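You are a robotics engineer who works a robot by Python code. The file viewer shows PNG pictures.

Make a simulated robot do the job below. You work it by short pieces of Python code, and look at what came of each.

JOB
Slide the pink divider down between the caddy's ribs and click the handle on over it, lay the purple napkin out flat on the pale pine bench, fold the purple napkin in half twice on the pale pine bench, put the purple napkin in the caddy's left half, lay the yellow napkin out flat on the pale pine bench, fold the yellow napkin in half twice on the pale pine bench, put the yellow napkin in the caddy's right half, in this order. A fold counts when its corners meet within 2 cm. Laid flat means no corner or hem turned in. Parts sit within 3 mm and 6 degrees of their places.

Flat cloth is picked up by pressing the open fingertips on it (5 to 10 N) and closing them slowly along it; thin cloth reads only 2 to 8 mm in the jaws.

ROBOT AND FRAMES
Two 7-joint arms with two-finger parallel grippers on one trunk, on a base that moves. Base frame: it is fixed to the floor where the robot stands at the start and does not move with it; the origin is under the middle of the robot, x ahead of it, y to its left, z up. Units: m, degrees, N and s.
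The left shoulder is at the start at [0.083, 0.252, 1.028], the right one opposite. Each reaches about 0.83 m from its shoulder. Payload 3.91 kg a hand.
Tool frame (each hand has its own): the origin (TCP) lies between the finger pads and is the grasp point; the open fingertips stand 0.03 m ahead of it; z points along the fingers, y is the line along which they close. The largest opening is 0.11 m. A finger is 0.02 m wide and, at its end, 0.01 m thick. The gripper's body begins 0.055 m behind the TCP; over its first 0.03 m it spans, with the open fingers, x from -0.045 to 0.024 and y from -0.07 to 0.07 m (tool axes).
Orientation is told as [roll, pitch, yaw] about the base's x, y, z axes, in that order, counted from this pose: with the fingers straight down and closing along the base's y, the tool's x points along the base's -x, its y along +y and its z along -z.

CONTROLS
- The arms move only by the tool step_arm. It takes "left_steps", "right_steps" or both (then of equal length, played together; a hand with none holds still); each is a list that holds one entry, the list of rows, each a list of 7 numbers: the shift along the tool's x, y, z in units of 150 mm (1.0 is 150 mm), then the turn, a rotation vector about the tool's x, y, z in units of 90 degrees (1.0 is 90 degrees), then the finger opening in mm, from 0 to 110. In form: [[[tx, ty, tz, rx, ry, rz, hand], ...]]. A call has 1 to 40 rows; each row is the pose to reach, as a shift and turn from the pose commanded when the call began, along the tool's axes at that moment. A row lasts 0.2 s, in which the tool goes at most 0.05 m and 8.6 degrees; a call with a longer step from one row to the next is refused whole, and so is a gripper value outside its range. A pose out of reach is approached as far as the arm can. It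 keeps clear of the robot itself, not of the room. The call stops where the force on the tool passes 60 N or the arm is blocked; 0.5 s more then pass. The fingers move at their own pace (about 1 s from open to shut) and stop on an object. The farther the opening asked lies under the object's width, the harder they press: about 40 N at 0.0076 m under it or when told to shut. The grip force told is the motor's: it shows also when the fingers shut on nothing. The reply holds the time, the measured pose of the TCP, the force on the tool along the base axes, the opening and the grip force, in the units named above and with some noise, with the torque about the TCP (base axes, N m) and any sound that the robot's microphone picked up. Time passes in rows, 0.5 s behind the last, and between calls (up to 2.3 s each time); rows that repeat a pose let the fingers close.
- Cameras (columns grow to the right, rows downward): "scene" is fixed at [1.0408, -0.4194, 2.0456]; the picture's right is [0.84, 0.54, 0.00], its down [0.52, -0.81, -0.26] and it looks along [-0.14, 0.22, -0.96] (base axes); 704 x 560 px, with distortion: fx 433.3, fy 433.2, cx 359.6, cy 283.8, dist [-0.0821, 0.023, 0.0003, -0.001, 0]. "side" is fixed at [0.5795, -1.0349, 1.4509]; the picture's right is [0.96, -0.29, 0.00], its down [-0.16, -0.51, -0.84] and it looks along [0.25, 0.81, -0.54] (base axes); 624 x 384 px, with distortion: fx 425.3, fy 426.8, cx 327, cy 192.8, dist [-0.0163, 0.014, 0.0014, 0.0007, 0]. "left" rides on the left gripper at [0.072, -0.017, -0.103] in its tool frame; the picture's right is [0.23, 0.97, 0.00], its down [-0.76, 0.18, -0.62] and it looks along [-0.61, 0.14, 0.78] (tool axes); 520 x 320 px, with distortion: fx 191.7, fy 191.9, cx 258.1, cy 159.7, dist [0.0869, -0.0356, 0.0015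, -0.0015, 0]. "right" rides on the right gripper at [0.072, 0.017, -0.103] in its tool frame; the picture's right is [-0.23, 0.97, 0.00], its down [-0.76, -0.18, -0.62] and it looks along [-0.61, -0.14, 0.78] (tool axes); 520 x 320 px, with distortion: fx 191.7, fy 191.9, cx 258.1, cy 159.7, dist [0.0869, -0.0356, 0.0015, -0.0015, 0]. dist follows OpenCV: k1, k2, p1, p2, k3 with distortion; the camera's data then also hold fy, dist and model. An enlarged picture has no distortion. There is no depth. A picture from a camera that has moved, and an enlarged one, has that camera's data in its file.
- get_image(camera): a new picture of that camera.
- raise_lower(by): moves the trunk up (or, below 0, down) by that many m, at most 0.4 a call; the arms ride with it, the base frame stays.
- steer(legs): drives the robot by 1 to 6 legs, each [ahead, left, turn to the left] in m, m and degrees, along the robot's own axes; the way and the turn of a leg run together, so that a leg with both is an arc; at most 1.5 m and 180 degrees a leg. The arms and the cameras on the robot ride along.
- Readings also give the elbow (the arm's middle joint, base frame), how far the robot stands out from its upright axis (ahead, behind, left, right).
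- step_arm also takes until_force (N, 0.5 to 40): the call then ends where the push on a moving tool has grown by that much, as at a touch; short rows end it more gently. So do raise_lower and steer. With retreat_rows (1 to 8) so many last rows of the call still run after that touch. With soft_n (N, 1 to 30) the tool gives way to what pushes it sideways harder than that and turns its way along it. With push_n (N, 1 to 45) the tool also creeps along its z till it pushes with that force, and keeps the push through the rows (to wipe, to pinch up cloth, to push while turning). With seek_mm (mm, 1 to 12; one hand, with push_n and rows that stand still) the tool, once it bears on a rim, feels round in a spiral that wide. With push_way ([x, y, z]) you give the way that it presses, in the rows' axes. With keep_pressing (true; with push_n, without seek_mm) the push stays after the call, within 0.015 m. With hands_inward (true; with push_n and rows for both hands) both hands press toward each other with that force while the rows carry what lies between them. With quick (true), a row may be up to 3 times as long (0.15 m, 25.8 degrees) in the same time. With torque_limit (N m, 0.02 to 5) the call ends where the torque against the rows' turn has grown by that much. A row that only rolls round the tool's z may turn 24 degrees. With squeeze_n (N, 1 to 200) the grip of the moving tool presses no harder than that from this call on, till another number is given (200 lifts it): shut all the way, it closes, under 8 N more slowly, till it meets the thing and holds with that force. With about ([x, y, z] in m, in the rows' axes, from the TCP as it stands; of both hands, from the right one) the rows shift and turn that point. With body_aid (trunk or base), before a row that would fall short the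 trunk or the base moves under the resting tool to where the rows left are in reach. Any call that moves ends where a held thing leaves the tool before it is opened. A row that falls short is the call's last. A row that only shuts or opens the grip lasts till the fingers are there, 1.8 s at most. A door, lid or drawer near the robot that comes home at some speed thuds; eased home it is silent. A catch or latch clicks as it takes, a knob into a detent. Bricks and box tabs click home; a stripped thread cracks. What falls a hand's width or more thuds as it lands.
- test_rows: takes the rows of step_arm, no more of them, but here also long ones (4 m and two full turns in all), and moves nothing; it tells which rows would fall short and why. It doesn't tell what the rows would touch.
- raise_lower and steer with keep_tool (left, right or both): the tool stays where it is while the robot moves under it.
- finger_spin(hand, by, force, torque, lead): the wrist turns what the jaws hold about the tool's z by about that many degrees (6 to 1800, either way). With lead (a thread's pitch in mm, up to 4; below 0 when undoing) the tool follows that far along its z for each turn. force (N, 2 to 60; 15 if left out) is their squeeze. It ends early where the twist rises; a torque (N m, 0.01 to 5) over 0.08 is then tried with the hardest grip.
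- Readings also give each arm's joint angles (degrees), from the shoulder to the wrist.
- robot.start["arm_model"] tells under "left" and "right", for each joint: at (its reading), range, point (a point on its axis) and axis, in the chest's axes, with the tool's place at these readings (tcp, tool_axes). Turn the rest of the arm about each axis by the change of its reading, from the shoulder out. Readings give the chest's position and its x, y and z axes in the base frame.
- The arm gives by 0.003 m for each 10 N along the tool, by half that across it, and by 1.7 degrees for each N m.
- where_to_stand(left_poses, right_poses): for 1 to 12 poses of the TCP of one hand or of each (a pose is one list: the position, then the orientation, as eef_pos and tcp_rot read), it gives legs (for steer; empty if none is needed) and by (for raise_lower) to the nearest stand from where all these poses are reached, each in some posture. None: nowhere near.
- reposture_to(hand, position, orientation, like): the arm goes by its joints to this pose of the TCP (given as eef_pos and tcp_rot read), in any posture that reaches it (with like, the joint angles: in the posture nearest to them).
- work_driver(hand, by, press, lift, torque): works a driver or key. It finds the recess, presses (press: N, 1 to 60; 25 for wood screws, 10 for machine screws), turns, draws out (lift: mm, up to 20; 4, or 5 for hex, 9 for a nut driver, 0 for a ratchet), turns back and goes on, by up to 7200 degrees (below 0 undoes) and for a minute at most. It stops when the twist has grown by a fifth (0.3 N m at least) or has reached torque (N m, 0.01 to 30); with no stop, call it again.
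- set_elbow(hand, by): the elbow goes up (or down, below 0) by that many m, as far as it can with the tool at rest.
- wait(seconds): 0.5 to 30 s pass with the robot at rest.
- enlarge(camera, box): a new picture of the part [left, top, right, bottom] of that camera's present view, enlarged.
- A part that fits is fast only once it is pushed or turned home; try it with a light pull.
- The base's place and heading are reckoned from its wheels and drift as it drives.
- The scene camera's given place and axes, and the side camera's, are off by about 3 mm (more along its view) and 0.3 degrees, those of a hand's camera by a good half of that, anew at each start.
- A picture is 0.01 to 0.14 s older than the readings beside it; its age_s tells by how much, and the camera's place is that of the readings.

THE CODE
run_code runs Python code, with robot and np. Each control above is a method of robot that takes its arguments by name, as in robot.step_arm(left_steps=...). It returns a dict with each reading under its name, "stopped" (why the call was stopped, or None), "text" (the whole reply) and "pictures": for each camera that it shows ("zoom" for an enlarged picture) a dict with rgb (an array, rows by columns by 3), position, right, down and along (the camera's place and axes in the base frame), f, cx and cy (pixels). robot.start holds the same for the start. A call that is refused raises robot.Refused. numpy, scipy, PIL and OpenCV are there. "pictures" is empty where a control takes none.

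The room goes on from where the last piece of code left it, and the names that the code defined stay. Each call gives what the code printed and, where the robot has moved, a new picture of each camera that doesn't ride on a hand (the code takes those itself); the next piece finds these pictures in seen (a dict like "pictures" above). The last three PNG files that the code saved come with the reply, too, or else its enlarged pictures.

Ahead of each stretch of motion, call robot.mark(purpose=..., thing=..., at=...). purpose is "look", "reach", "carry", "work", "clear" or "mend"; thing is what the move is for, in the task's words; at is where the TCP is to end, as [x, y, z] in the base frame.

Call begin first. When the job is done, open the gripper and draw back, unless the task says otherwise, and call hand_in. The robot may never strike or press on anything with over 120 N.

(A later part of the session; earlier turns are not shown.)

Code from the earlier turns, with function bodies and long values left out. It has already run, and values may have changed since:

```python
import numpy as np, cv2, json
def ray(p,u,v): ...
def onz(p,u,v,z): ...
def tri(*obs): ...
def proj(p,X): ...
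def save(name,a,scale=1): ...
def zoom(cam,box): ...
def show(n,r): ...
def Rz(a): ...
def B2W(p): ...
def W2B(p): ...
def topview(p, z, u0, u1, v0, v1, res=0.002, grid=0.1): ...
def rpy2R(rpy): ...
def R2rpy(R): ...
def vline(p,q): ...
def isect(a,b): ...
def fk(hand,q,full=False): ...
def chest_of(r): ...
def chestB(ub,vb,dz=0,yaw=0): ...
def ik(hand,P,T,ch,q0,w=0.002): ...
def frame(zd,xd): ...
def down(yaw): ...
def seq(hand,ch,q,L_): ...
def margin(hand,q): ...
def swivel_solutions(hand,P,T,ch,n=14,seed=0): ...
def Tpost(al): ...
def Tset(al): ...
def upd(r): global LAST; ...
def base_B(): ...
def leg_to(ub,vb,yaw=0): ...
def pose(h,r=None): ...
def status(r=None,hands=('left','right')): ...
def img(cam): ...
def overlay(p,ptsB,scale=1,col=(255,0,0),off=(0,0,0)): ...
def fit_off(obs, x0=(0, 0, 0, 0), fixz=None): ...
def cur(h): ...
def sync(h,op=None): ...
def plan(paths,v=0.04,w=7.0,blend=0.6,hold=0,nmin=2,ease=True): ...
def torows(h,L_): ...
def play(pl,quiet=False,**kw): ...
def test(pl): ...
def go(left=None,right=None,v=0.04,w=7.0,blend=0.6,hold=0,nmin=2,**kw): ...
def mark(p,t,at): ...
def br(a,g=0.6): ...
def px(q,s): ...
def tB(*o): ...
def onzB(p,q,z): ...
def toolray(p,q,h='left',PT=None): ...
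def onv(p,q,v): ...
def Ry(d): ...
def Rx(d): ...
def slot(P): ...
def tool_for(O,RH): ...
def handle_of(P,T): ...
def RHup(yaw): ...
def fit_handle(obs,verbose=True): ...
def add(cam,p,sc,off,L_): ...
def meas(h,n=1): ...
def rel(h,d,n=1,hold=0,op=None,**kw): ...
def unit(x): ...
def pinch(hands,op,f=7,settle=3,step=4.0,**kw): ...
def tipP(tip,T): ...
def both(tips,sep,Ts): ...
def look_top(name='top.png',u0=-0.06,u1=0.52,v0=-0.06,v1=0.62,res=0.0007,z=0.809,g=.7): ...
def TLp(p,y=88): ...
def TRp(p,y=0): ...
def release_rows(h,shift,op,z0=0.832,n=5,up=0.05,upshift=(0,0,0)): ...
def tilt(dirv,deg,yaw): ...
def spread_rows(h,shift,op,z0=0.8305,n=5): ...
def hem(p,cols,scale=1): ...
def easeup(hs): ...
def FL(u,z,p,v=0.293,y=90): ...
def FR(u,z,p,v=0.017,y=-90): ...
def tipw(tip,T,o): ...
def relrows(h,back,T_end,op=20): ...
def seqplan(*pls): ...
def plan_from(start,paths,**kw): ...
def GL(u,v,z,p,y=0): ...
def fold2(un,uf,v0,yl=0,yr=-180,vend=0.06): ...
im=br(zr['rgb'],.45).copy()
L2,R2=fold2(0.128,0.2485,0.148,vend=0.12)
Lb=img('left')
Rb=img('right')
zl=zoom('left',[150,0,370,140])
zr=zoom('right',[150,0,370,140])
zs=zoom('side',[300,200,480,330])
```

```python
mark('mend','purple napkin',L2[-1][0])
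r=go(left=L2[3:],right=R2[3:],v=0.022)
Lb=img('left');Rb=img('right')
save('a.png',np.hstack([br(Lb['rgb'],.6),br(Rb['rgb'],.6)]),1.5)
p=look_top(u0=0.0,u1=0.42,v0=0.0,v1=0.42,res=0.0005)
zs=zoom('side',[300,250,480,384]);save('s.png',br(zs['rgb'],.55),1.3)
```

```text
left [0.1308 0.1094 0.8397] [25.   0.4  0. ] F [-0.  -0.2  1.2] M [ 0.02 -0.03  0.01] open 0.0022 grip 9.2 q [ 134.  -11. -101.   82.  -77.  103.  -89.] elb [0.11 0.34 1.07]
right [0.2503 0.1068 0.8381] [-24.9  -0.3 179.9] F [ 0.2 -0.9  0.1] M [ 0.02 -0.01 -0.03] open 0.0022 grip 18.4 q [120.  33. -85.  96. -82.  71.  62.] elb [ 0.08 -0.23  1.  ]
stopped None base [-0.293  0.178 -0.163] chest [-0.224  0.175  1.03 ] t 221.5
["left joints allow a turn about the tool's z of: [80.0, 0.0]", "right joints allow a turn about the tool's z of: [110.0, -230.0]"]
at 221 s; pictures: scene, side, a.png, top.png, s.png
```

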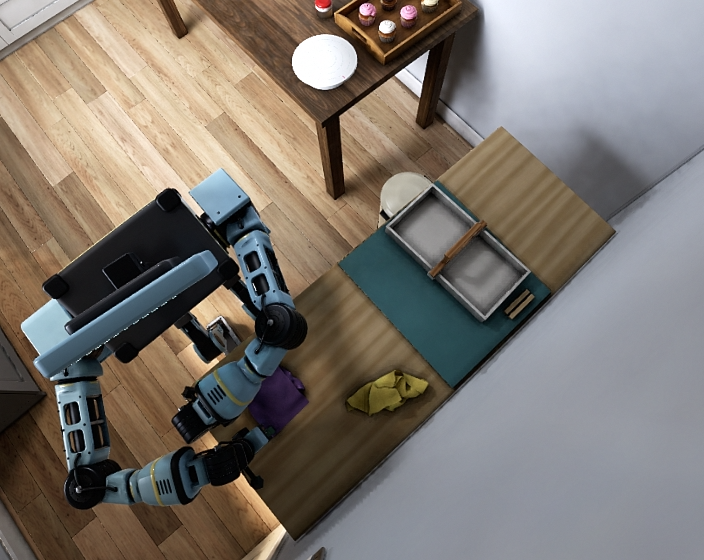

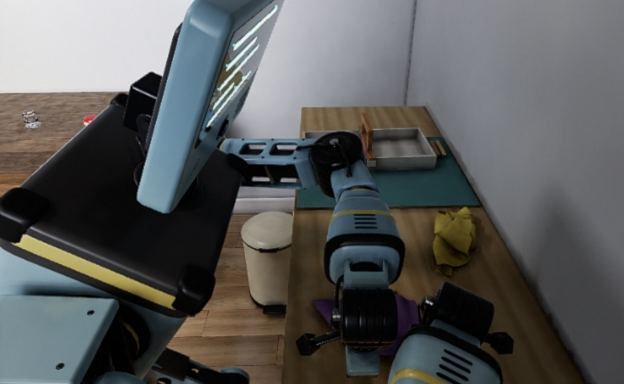

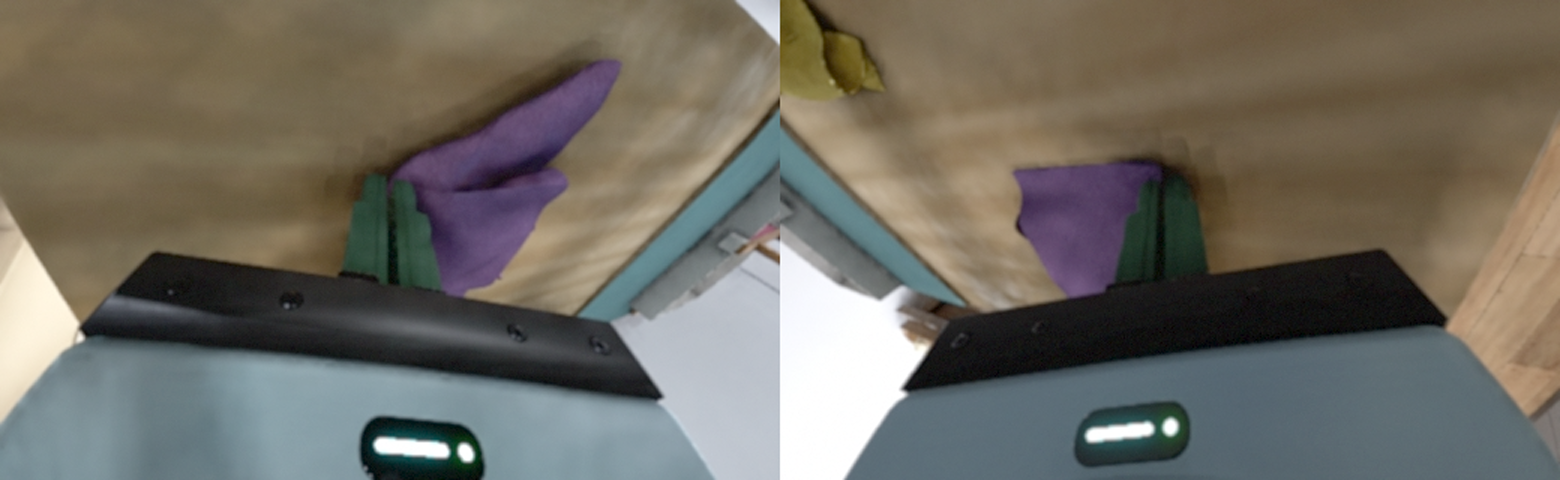

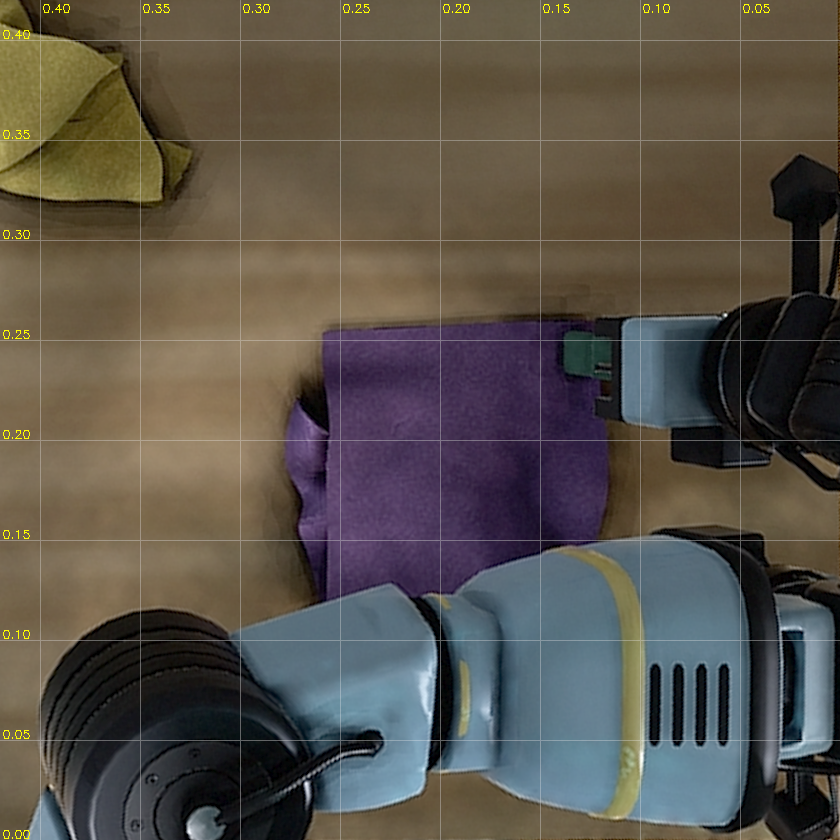

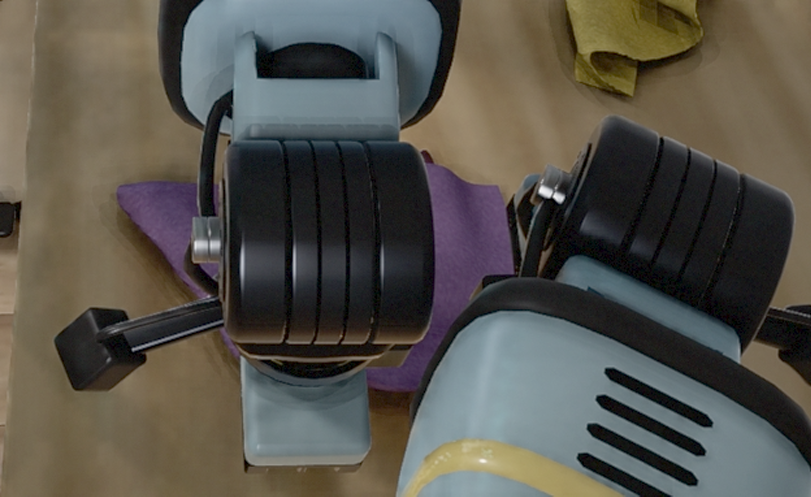

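```python
print(np.round(onzB(Rb,px((1013-780,172),1.5),0.806),4))
P,T,_=cur('left');tip=P+0.03*T[:,2]
A_={'left':[tipw(tip+[0,0,0.001],T,12),tipw(tip+[0,0,0.003],T,22),tipw(tip+[0,0,0.004],T,24)],'right':[cur('right')]*3}
TL1=down(90)
Lw=[tipw([0.128,0.122,0.85],Rx(12)@down(0),30),tipw([0.15,0.21,0.865],down(30),44),tipw([0.21,0.245,0.855],down(80),44),([0.226,0.238,0.868],TL1,44)]
Rw=[GL(0.2485,0.12,0.815,30,-180),GL(0.2485,0.12,0.816,38,-180),GL(0.2485,0.12,0.816,40,-180),GL(0.2485,0.12,0.816,40,-180)]
B_=plan_from(A_,{'left':Lw,'right':Rw},v=[0.02,0.035,0.035,0.02],w=7.5)
pl=seqplan(A_,B_)
test(seqplan(pl,{'left':[(np.array([0.226,0.238,0.831]),TL1,44)],'right':[Rw[-1]]}))
```

```text
[0.2592 0.2385 0.806 ]
21 rows: every row is in reach
at 221 s; pictures: scene, side
```

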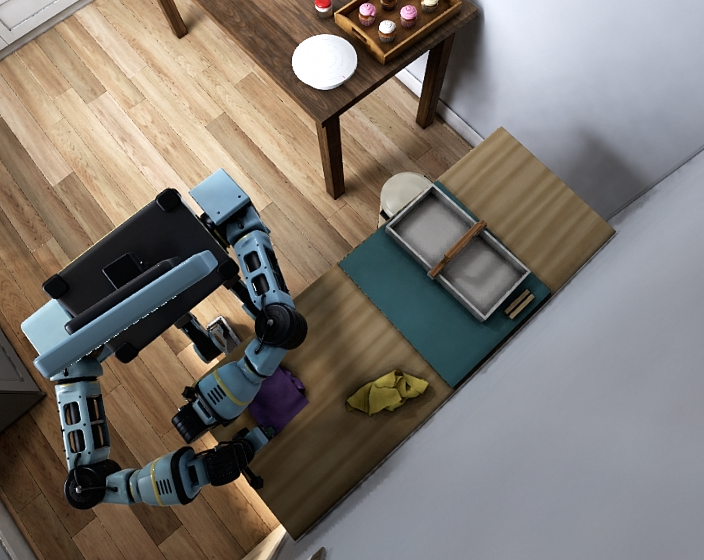

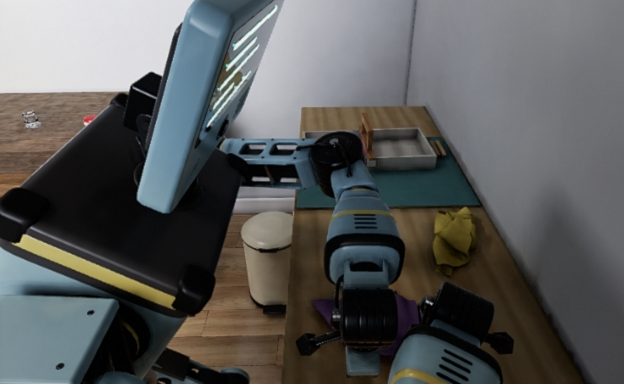

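```python
mark('mend','purple napkin corner',[0.226,0.238,0.868])
r=play(pl)
La=img('left');Ra=img('right')
save('L.png',br(La['rgb'],.6),2);save('R.png',br(Ra['rgb'],.6),2)
p=look_top(u0=0.0,u1=0.42,v0=0.0,v1=0.42,res=0.0005)
```

```text
left [0.2278 0.2394 0.8632] [ 0.5  0.1 89.9] F [-0.3 -0.1  0.6] M [ 0.02 -0.02  0.01] open 0.0442 grip 0.0 q [136.  22. -98.  95. -80.  85. -18.] elb [0.11 0.52 1.07]
right [0.2496 0.0988 0.8359] [-39.9  -0.1 179.9] F [-0.3  0.7  0.6] M [-0.01  0.02 -0.01] open 0.0022 grip 19.0 q [112.  39. -79.  98. -76.  61.  53.] elb [ 0.06 -0.27  0.96]
stopped None base [-0.293  0.178 -0.163] chest [-0.224  0.175  1.03 ] t 230.8
["left joints allow a turn about the tool's z of: [150.0, -210.0]", "right joints allow a turn about the tool's z of: [120.0, -220.0]"]
at 231 s; pictures: scene, side, L.png, R.png, top.png
```

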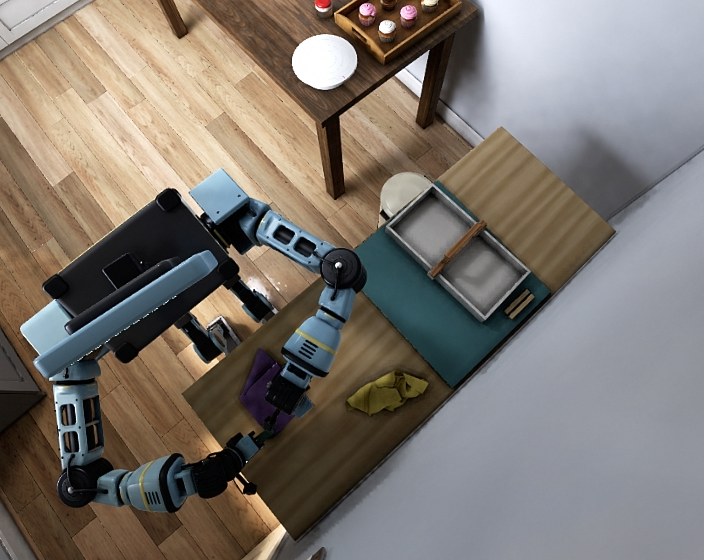

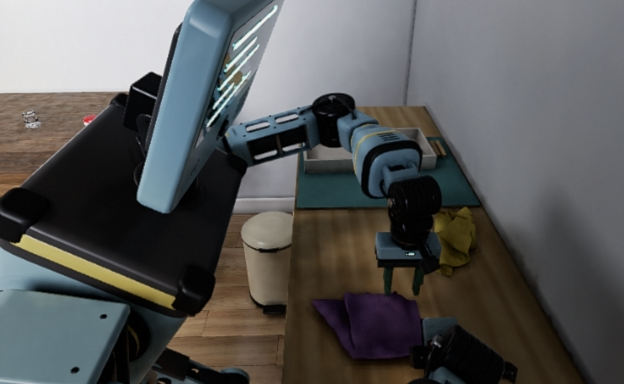

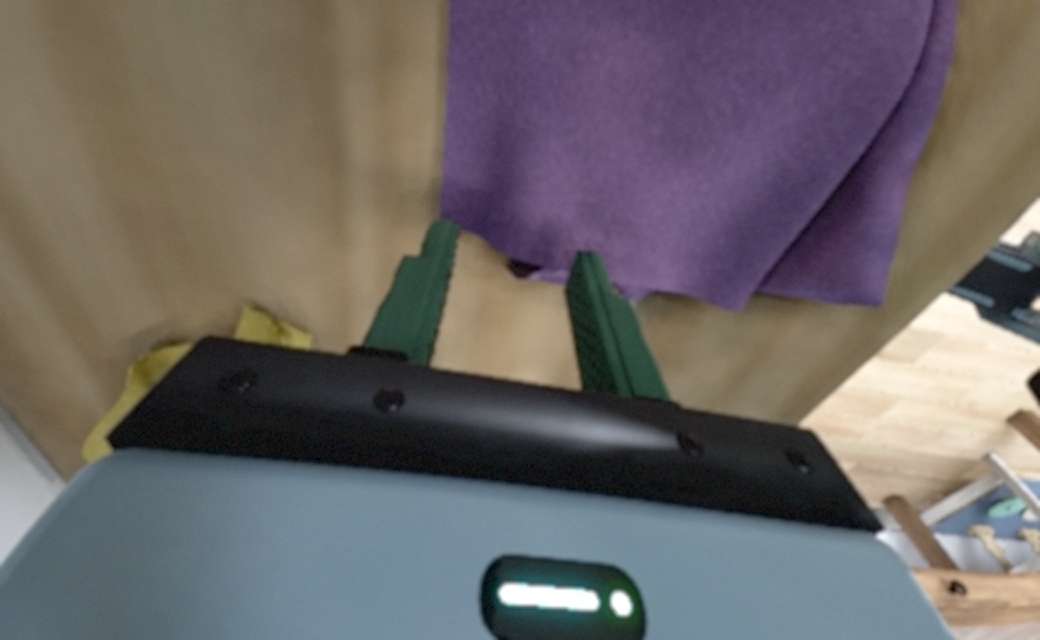

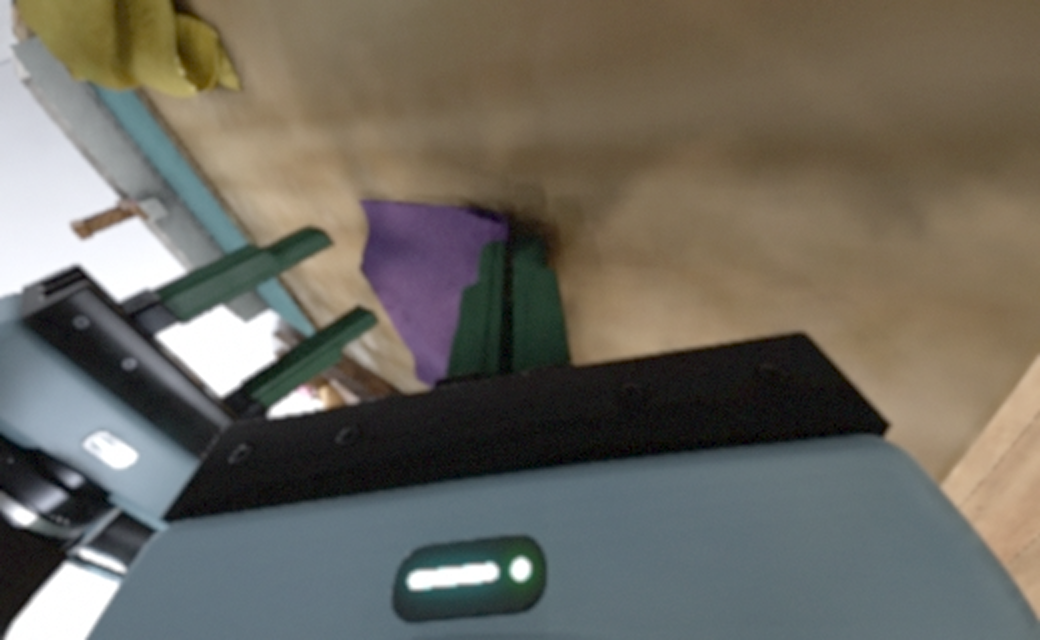

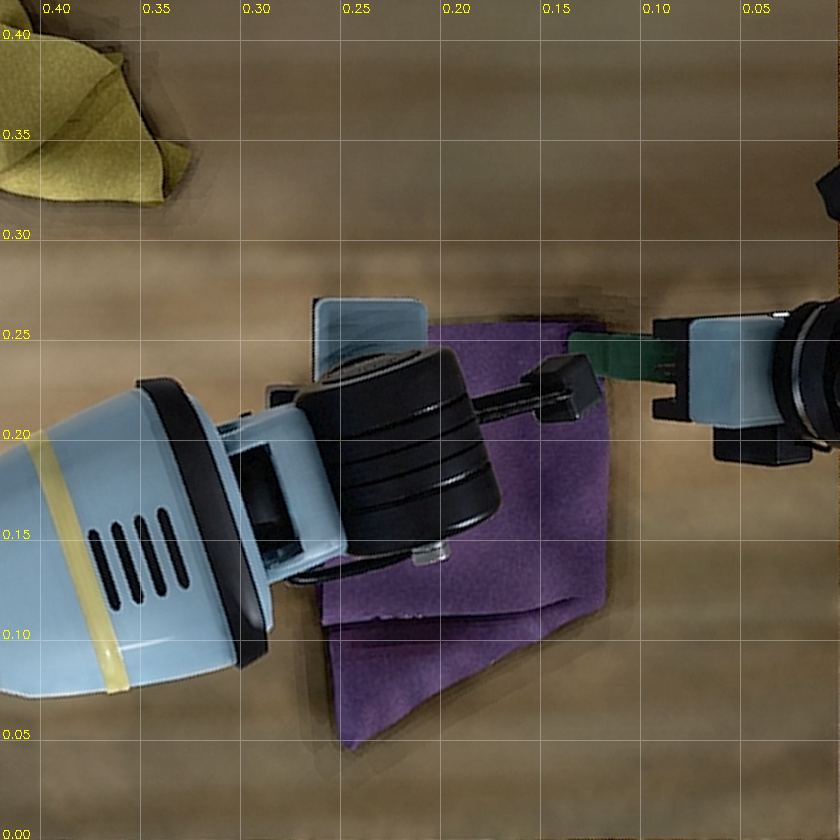

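```python
c1=onzB(La,px((441,216),2),0.806);c2=onzB(Ra,px((361,200),2),0.806);print(np.round(c1,4),np.round(c2,4))
zl=zoom('left',[190,70,340,165]);save('z0.png',br(zl['rgb'],.6),1.6)
```

```text
[0.258  0.2415 0.806 ] [0.2605 0.2342 0.806 ]
at 231 s; pictures: z0.png
```

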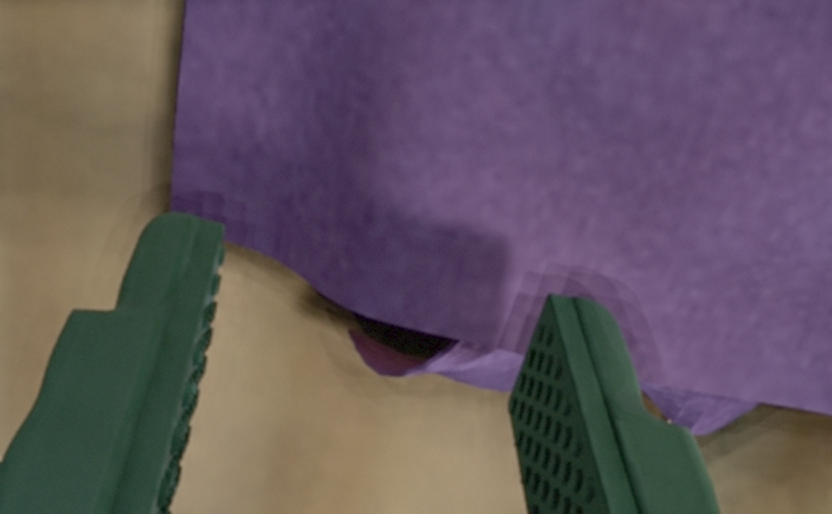

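```python
mark('mend','purple napkin corner',[0.228,0.238,0.831])
go(left=[([0.2275,0.238,0.842],TL1,42)],v=0.015,quiet=True)
P,T,_=cur('left')
r=play({'left':[(P,T,float(o)) for o in [42]*5+[38,34,30,26,22,18,15,12]]},push_n=7)
zl0=zoom('left',[170,50,350,165])
r=easeup(('left',))
zl=zoom('left',[170,50,350,165])
save('z.png',np.hstack([br(zl0['rgb'],.55),br(zl['rgb'],.55)]),1.4)
Ra=img('right');zr=zoom('right',[130,70,270,190]);save('R.png',br(zr['rgb'],.6),1.6)
zs=zoom('side',[340,270,460,370]);save('s.png',br(zs['rgb'],.55),1.3)
```

```text
left [0.2295 0.2397 0.8333] [ 0.2  0.3 90.2] F [ 0.1 -0.6  9.1] M [-0.03  0.03 -0.01] open 0.0117 grip 3.1 q [ 133.   22. -100.   95.  -83.   82.  -18.] elb [0.11 0.52 1.06]
stopped None base [-0.293  0.178 -0.163] chest [-0.227  0.174  1.033] t 236.5
["left joints allow a turn about the tool's z of: [150.0, -190.0]"]
left [0.229  0.2389 0.8342] [ 0.7  0.1 89.8] F [0.8 0.8 0.7] M [0. 0. 0.] open 0.0023 grip 40.2 q [ 133.   21. -100.   95.  -82.   82.  -18.] elb [0.11 0.52 1.06]
stopped None base [-0.293  0.177 -0.163] chest [-0.226  0.174  1.033] t 238.2
["left joints allow a turn about the tool's z of: [150.0, -190.0]"]
at 238 s; pictures: scene, side, z.png, R.png, s.png
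```

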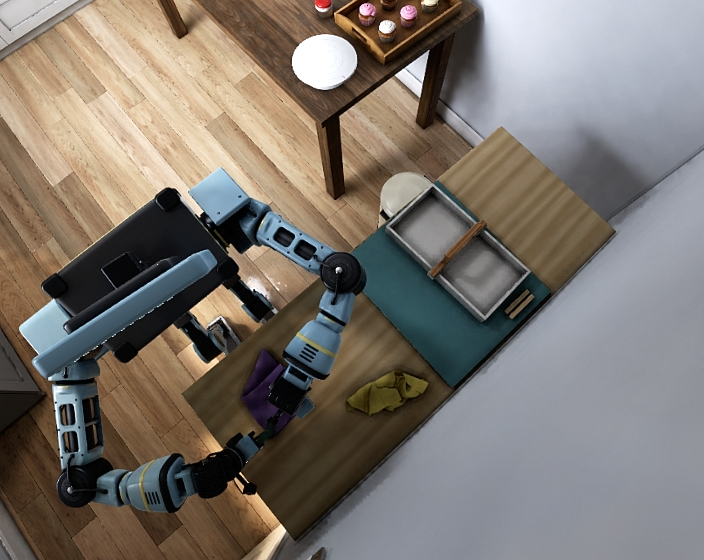

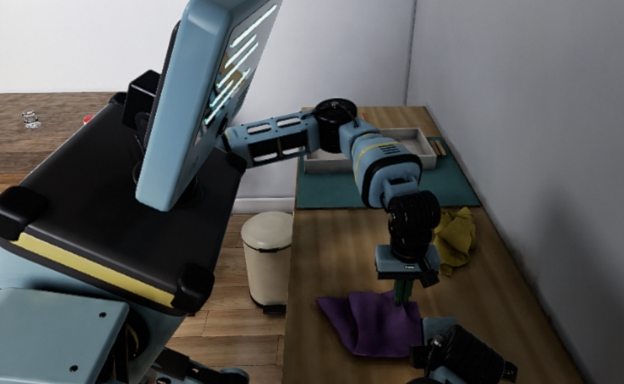

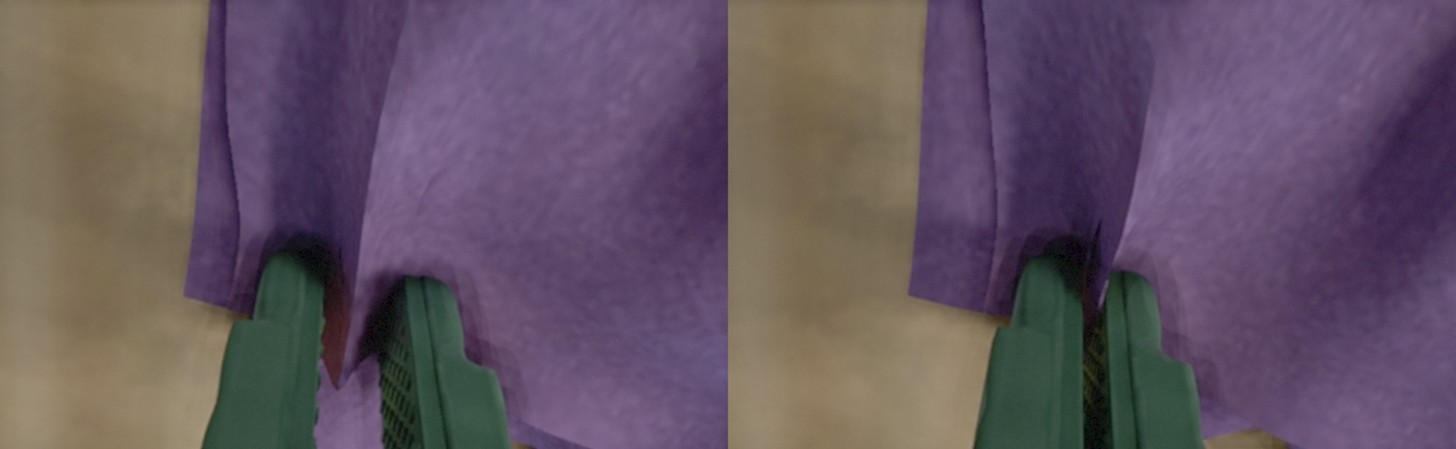

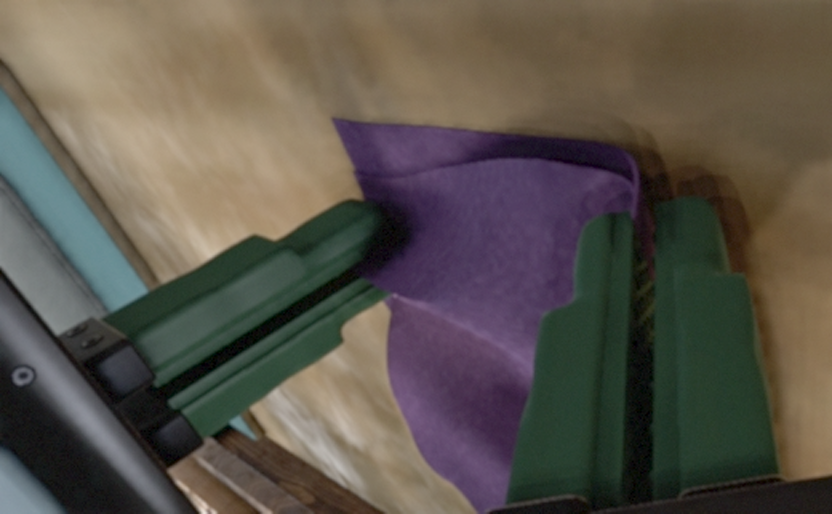

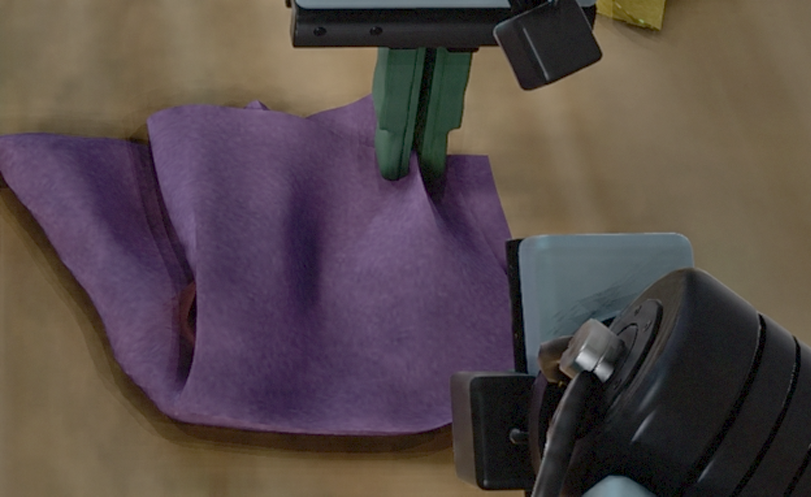

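```python
def HL(u,v,z,p): T=Rx(p)@down(90);return (tipP([u,v,z],T),T,0)
Lw=[HL(0.229,0.232,0.87,-8),HL(0.225,0.20,0.955,-18),HL(0.228,0.195,0.96,-20),HL(0.235,0.24,0.925,-24),HL(0.245,0.33,0.85,-27),HL(0.25,0.375,0.825,-27)]
Rw=[GL(0.2485,0.113,0.875,32,-180),GL(0.243,0.081,0.955,18,-180),GL(0.246,0.076,0.96,14,-180),GL(0.253,0.121,0.925,8,-180),GL(0.263,0.211,0.845,2,-180),GL(0.268,0.256,0.812,0,-180)]
pl=plan({'left':Lw,'right':Rw},v=0.022);test(pl)
```

```text
21 rows: every row is in reach
at 238 s; pictures: scene, side
```

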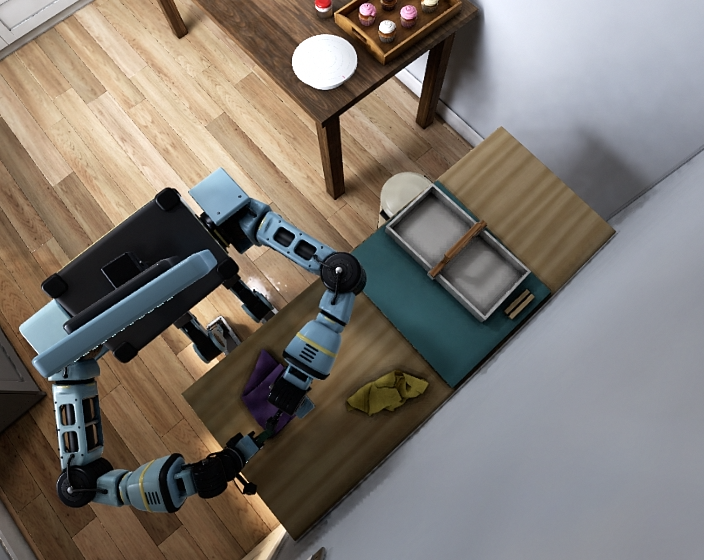

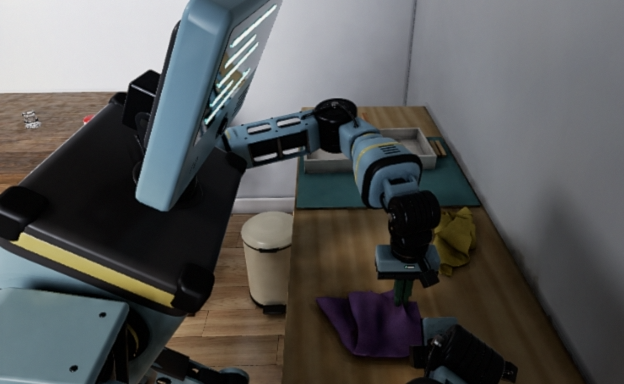

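```python
mark('mend','purple napkin',Rw[-1][0])
r=play(pl)
La=img('left');Ra=img('right')
save('a.png',np.hstack([br(La['rgb'],.6),br(Ra['rgb'],.6)]),1.5)
p=look_top(u0=-0.02,u1=0.42,v0=0.0,v1=0.48,res=0.0006)
```

```text
left [0.2487 0.3842 0.8482] [ 0.4 26.8 89.7] F [-0.  -7.9 -4.2] M [ 0.09 -0.02  0.04] open 0.0023 grip 40.3 q [122.  52. -88.  99. -72.  72. -47.] elb [0.02 0.67 1.01]
right [0.2693 0.2578 0.839 ] [  -0.5   -0.4 -179.9] F [-0.5  7.1  3.2] M [ 0.31  0.08 -0.12] open 0.0023 grip 19.2 q [127.  -6. -93.  60. -85.  88.  66.] elb [ 0.12 -0.01  1.03]
stopped None base [-0.293  0.177 -0.163] chest [-0.225  0.174  1.031] t 242.8
["left joints allow a turn about the tool's z of: [120.0, -240.0]", "right joints allow a turn about the tool's z of: [100.0, -230.0]"]
at 243 s; pictures: scene, side, a.png, top.png
```

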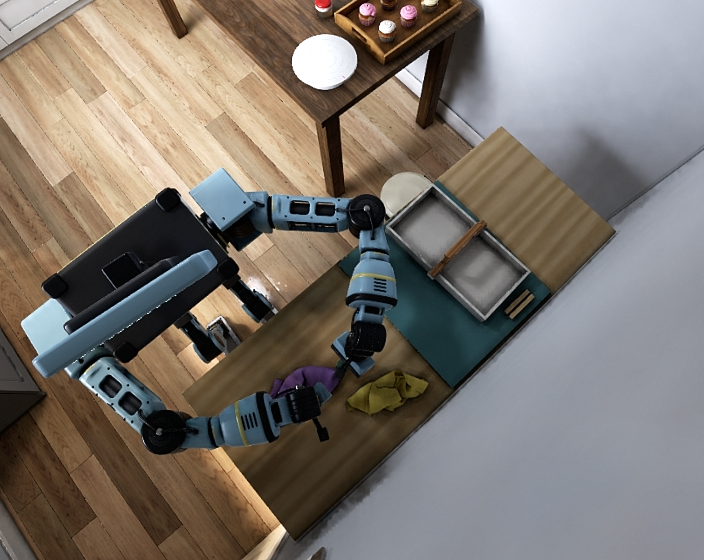

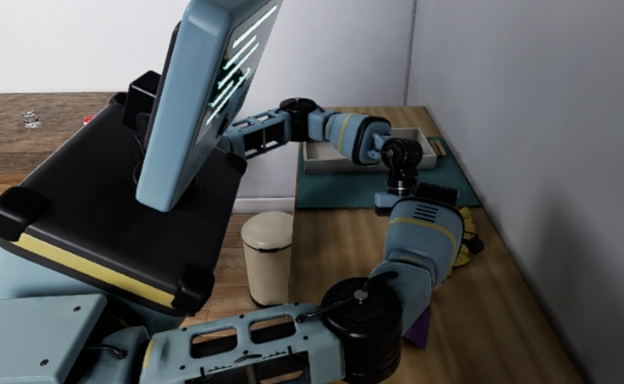

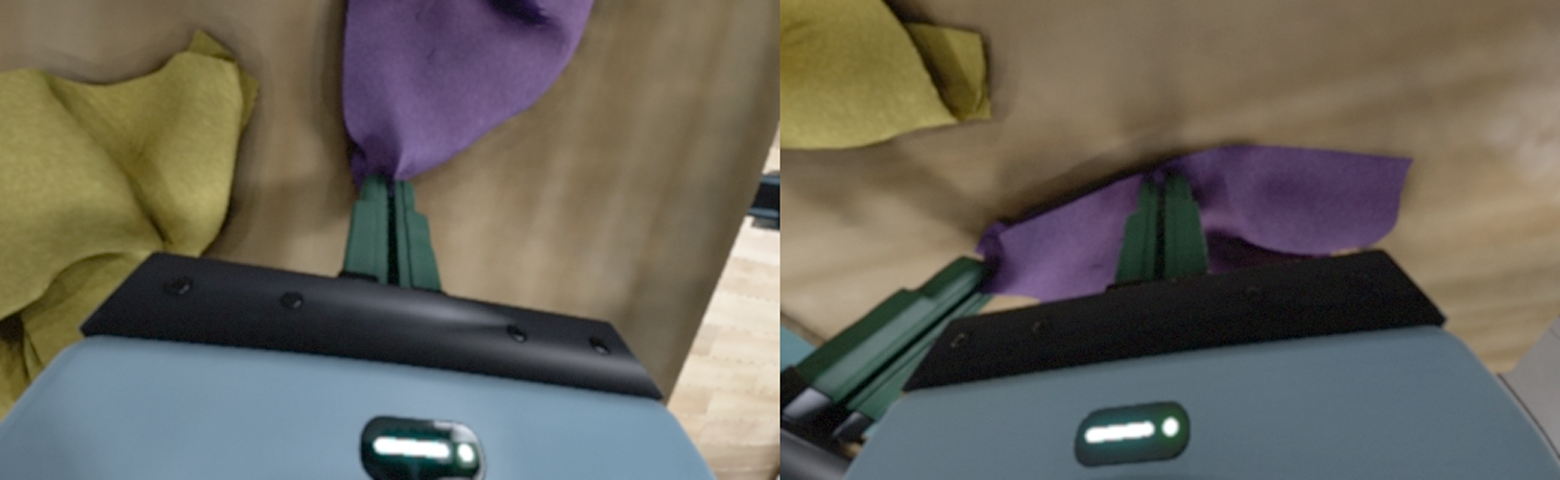

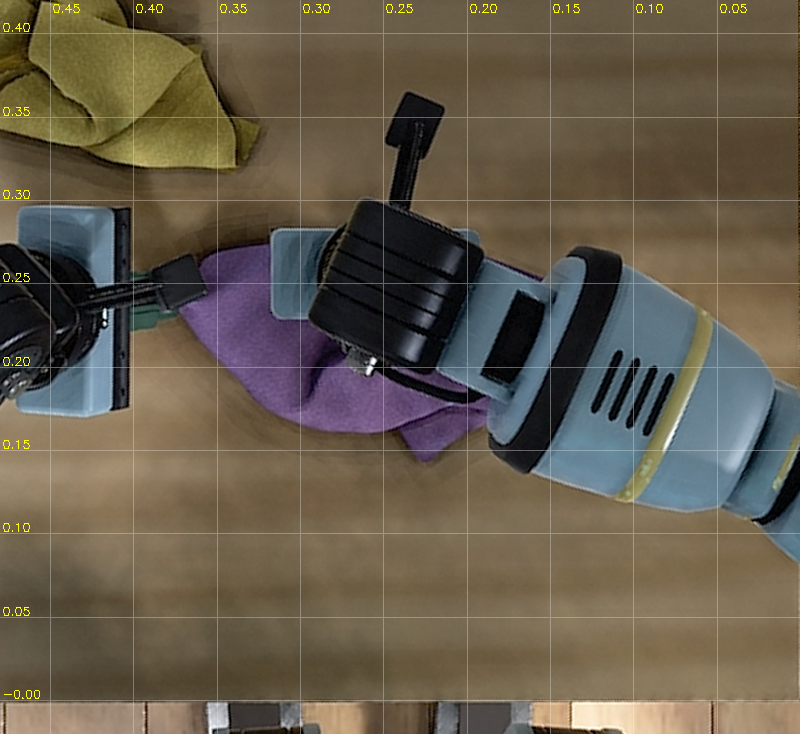

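```python
for q in [(632,158),(560,151),(460,146),(622,200),(612,238)]: print(q,np.round(onzB(Ra,px(q,1.5),0.803),4))
zr=zoom('right',[270,70,450,190]);save('z.png',br(zr['rgb'],.55),1.8)
zs=zoom('side',[370,280,470,370]);save('s.png',br(zs['rgb'],.55),1.3)
```

```text
(632, 158) [0.2563 0.1388 0.803 ]
(560, 151) [0.2681 0.1721 0.803 ]
(460, 146) [0.2819 0.2183 0.803 ]
(622, 200) [0.2318 0.1372 0.803 ]
(612, 238) [0.2049 0.136  0.803 ]
at 243 s; pictures: z.png, s.png
```

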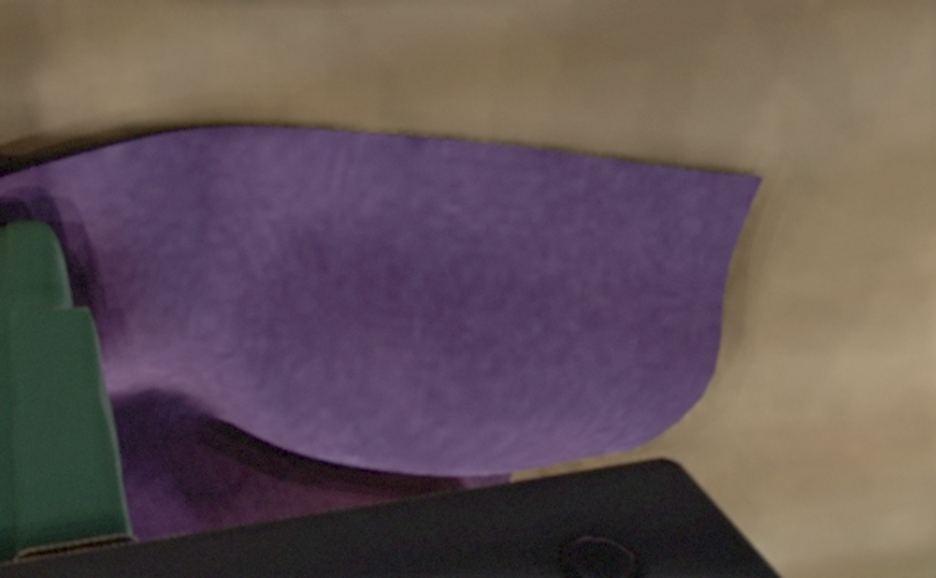

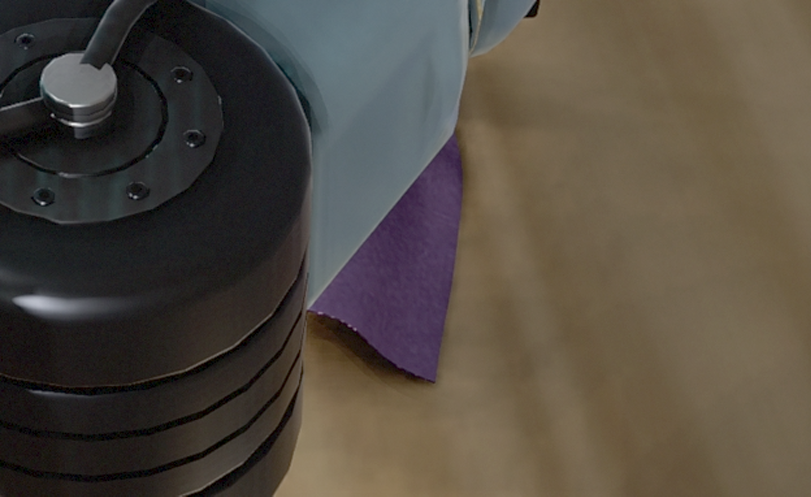

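```python
P,T,_=cur('right')
TD=down(-109)
A_={'right':[(P,T,10),(P+[0,-0.002,0.002],T,22),(P+[0,-0.003,0.008],T,30)]}
B_=plan_from(A_,{'right':[([0.266,0.245,0.875],down(-172),42),([0.245,0.19,0.882],down(-135),42),([0.2304,0.1564,0.868],TD,42)]},v=0.03,w=7.5)
pl=seqplan(A_,B_);test(pl)
mark('mend','purple napkin corner',[0.2304,0.1564,0.868])
r=play(pl)
Ra=img('right');save('R.png',br(Ra['rgb'],.6),2)
zr=zoom('right',[180,50,360,170]);save('z.png',br(zr['rgb'],.55),1.8)
p=look_top(u0=0.05,u1=0.42,v0=0.05,v1=0.48,res=0.0006)
```

```text
15 rows: every row is in reach
right [0.2315 0.155  0.8646] [   0.    -0.1 -109.2] F [-0.3  0.1  0.5] M [-0.02  0.01  0.  ] open 0.0417 grip 0.0 q [128.  14. -89.  89. -86.  92.   4.] elb [ 0.12 -0.13  1.04]
stopped None base [-0.293  0.177 -0.163] chest [-0.225  0.174  1.031] t 252.1
["right joints allow a turn about the tool's z of: [170.0, -170.0]"]
at 252 s; pictures: scene, side, R.png, z.png, top.png
```

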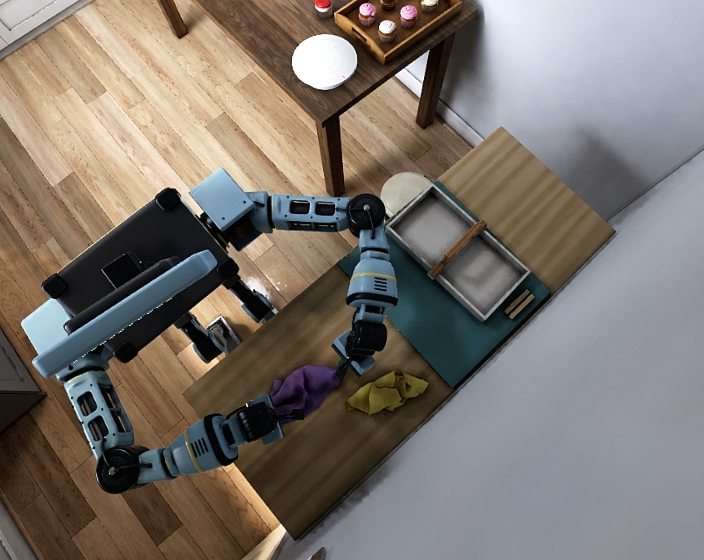

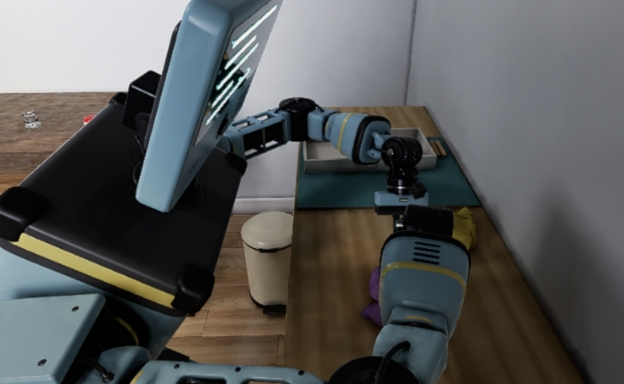

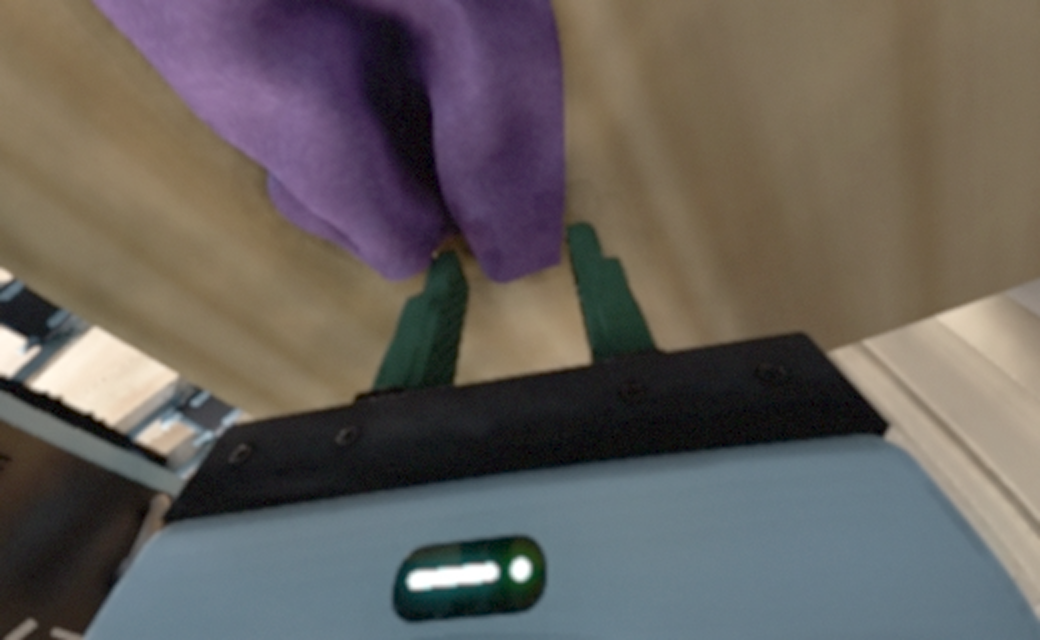

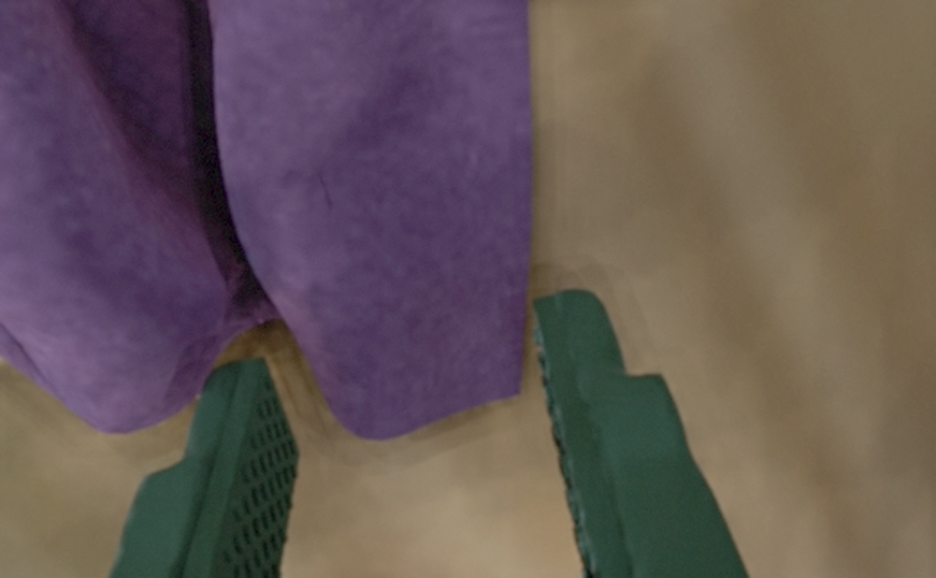

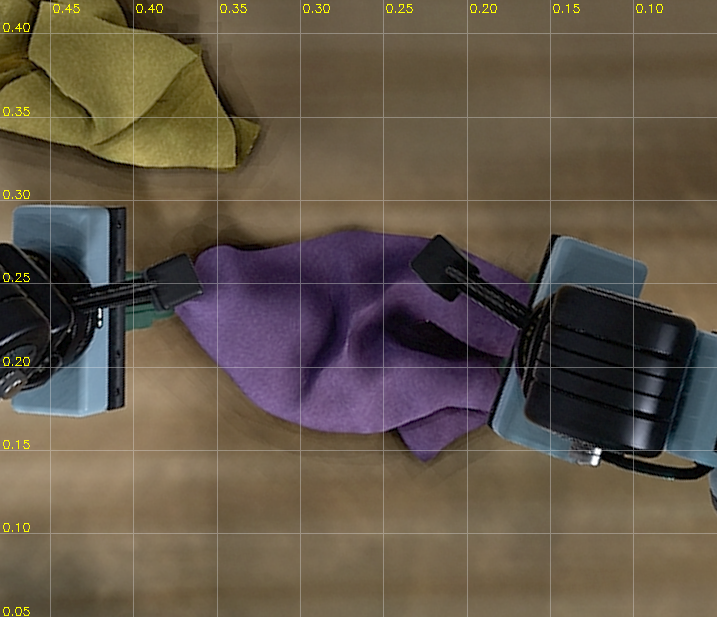

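```python
print('D',np.round(onzB(Ra,px((560,262),2),0.803),4),'hem',np.round(onzB(Ra,px((565,150),2),0.803),4),np.round(onzB(Ra,px((562,60),2),0.803),4))
for z in (0.803,0.815,0.825): print(z,'crest',np.round(onzB(Ra,px((500,282),2),z),4),'back',np.round(onzB(Ra,px((465,245),2),z),4),'valley',np.round(onzB(Ra,px((452,233),2),z),4),'bulk',np.round(onzB(Ra,px((395,280),2),z),4))
```

```text
D [0.2367 0.1271 0.803 ] hem [0.2623 0.1709 0.803 ] [0.2748 0.1971 0.803 ]
0.803 crest [0.2056 0.1331 0.803 ] back [0.2032 0.1589 0.803 ] valley [0.2018 0.1669 0.803 ] bulk [0.1618 0.1619 0.803 ]
0.815 crest [0.2103 0.1393 0.815 ] back [0.2081 0.1633 0.815 ] valley [0.2068 0.1707 0.815 ] bulk [0.1698 0.166  0.815 ]
0.825 crest [0.2142 0.1445 0.825 ] back [0.2121 0.1669 0.825 ] valley [0.211  0.1739 0.825 ] bulk [0.1764 0.1695 0.825 ]
at 252 s; pictures: none, as the robot has not moved
```

```python
TD=down(-118)
mark('mend','purple napkin corner',[0.218,0.150,0.831])
go(right=[([0.2185,0.150,0.856],TD,42),([0.2185,0.150,0.840],TD,42)],v=0.015,quiet=True)
P,T,_=cur('right')
r=play({'right':[(P,T,float(o)) for o in [42]*4+[38,34,30,26,22,18,15,12]]},push_n=7)
z0=zoom('right',[170,50,350,165])
r=easeup(('right',))
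z1=zoom('right',[170,50,350,165])
save('z.png',np.hstack([br(z0['rgb'],.55),br(z1['rgb'],.55)]),1.4)
```

```text
right [0.2201 0.1491 0.8324] [   0.1   -0.1 -118. ] F [ 0.6 -1.4  7. ] M [-0.04 -0.08  0.  ] open 0.0116 grip 1.7 q [126.  16. -91.  92. -89.  89.  14.] elb [ 0.12 -0.14  1.03]
stopped None base [-0.293  0.177 -0.163] chest [-0.226  0.174  1.031] t 257.7
["right joints allow a turn about the tool's z of: [160.0, -180.0]"]
right [0.2209 0.1493 0.8365] [  -0.3    0.2 -118. ] F [0.  0.  1.4] M [-0.   -0.03  0.02] open 0.0025 grip 39.6 q [126.  16. -91.  92. -89.  90.  14.] elb [ 0.12 -0.14  1.03]
stopped None base [-0.293  0.177 -0.163] chest [-0.225  0.174  1.031] t 258.6
["right joints allow a turn about the tool's z of: [160.0, -180.0]"]
at 259 s; pictures: scene, side, z.png
```

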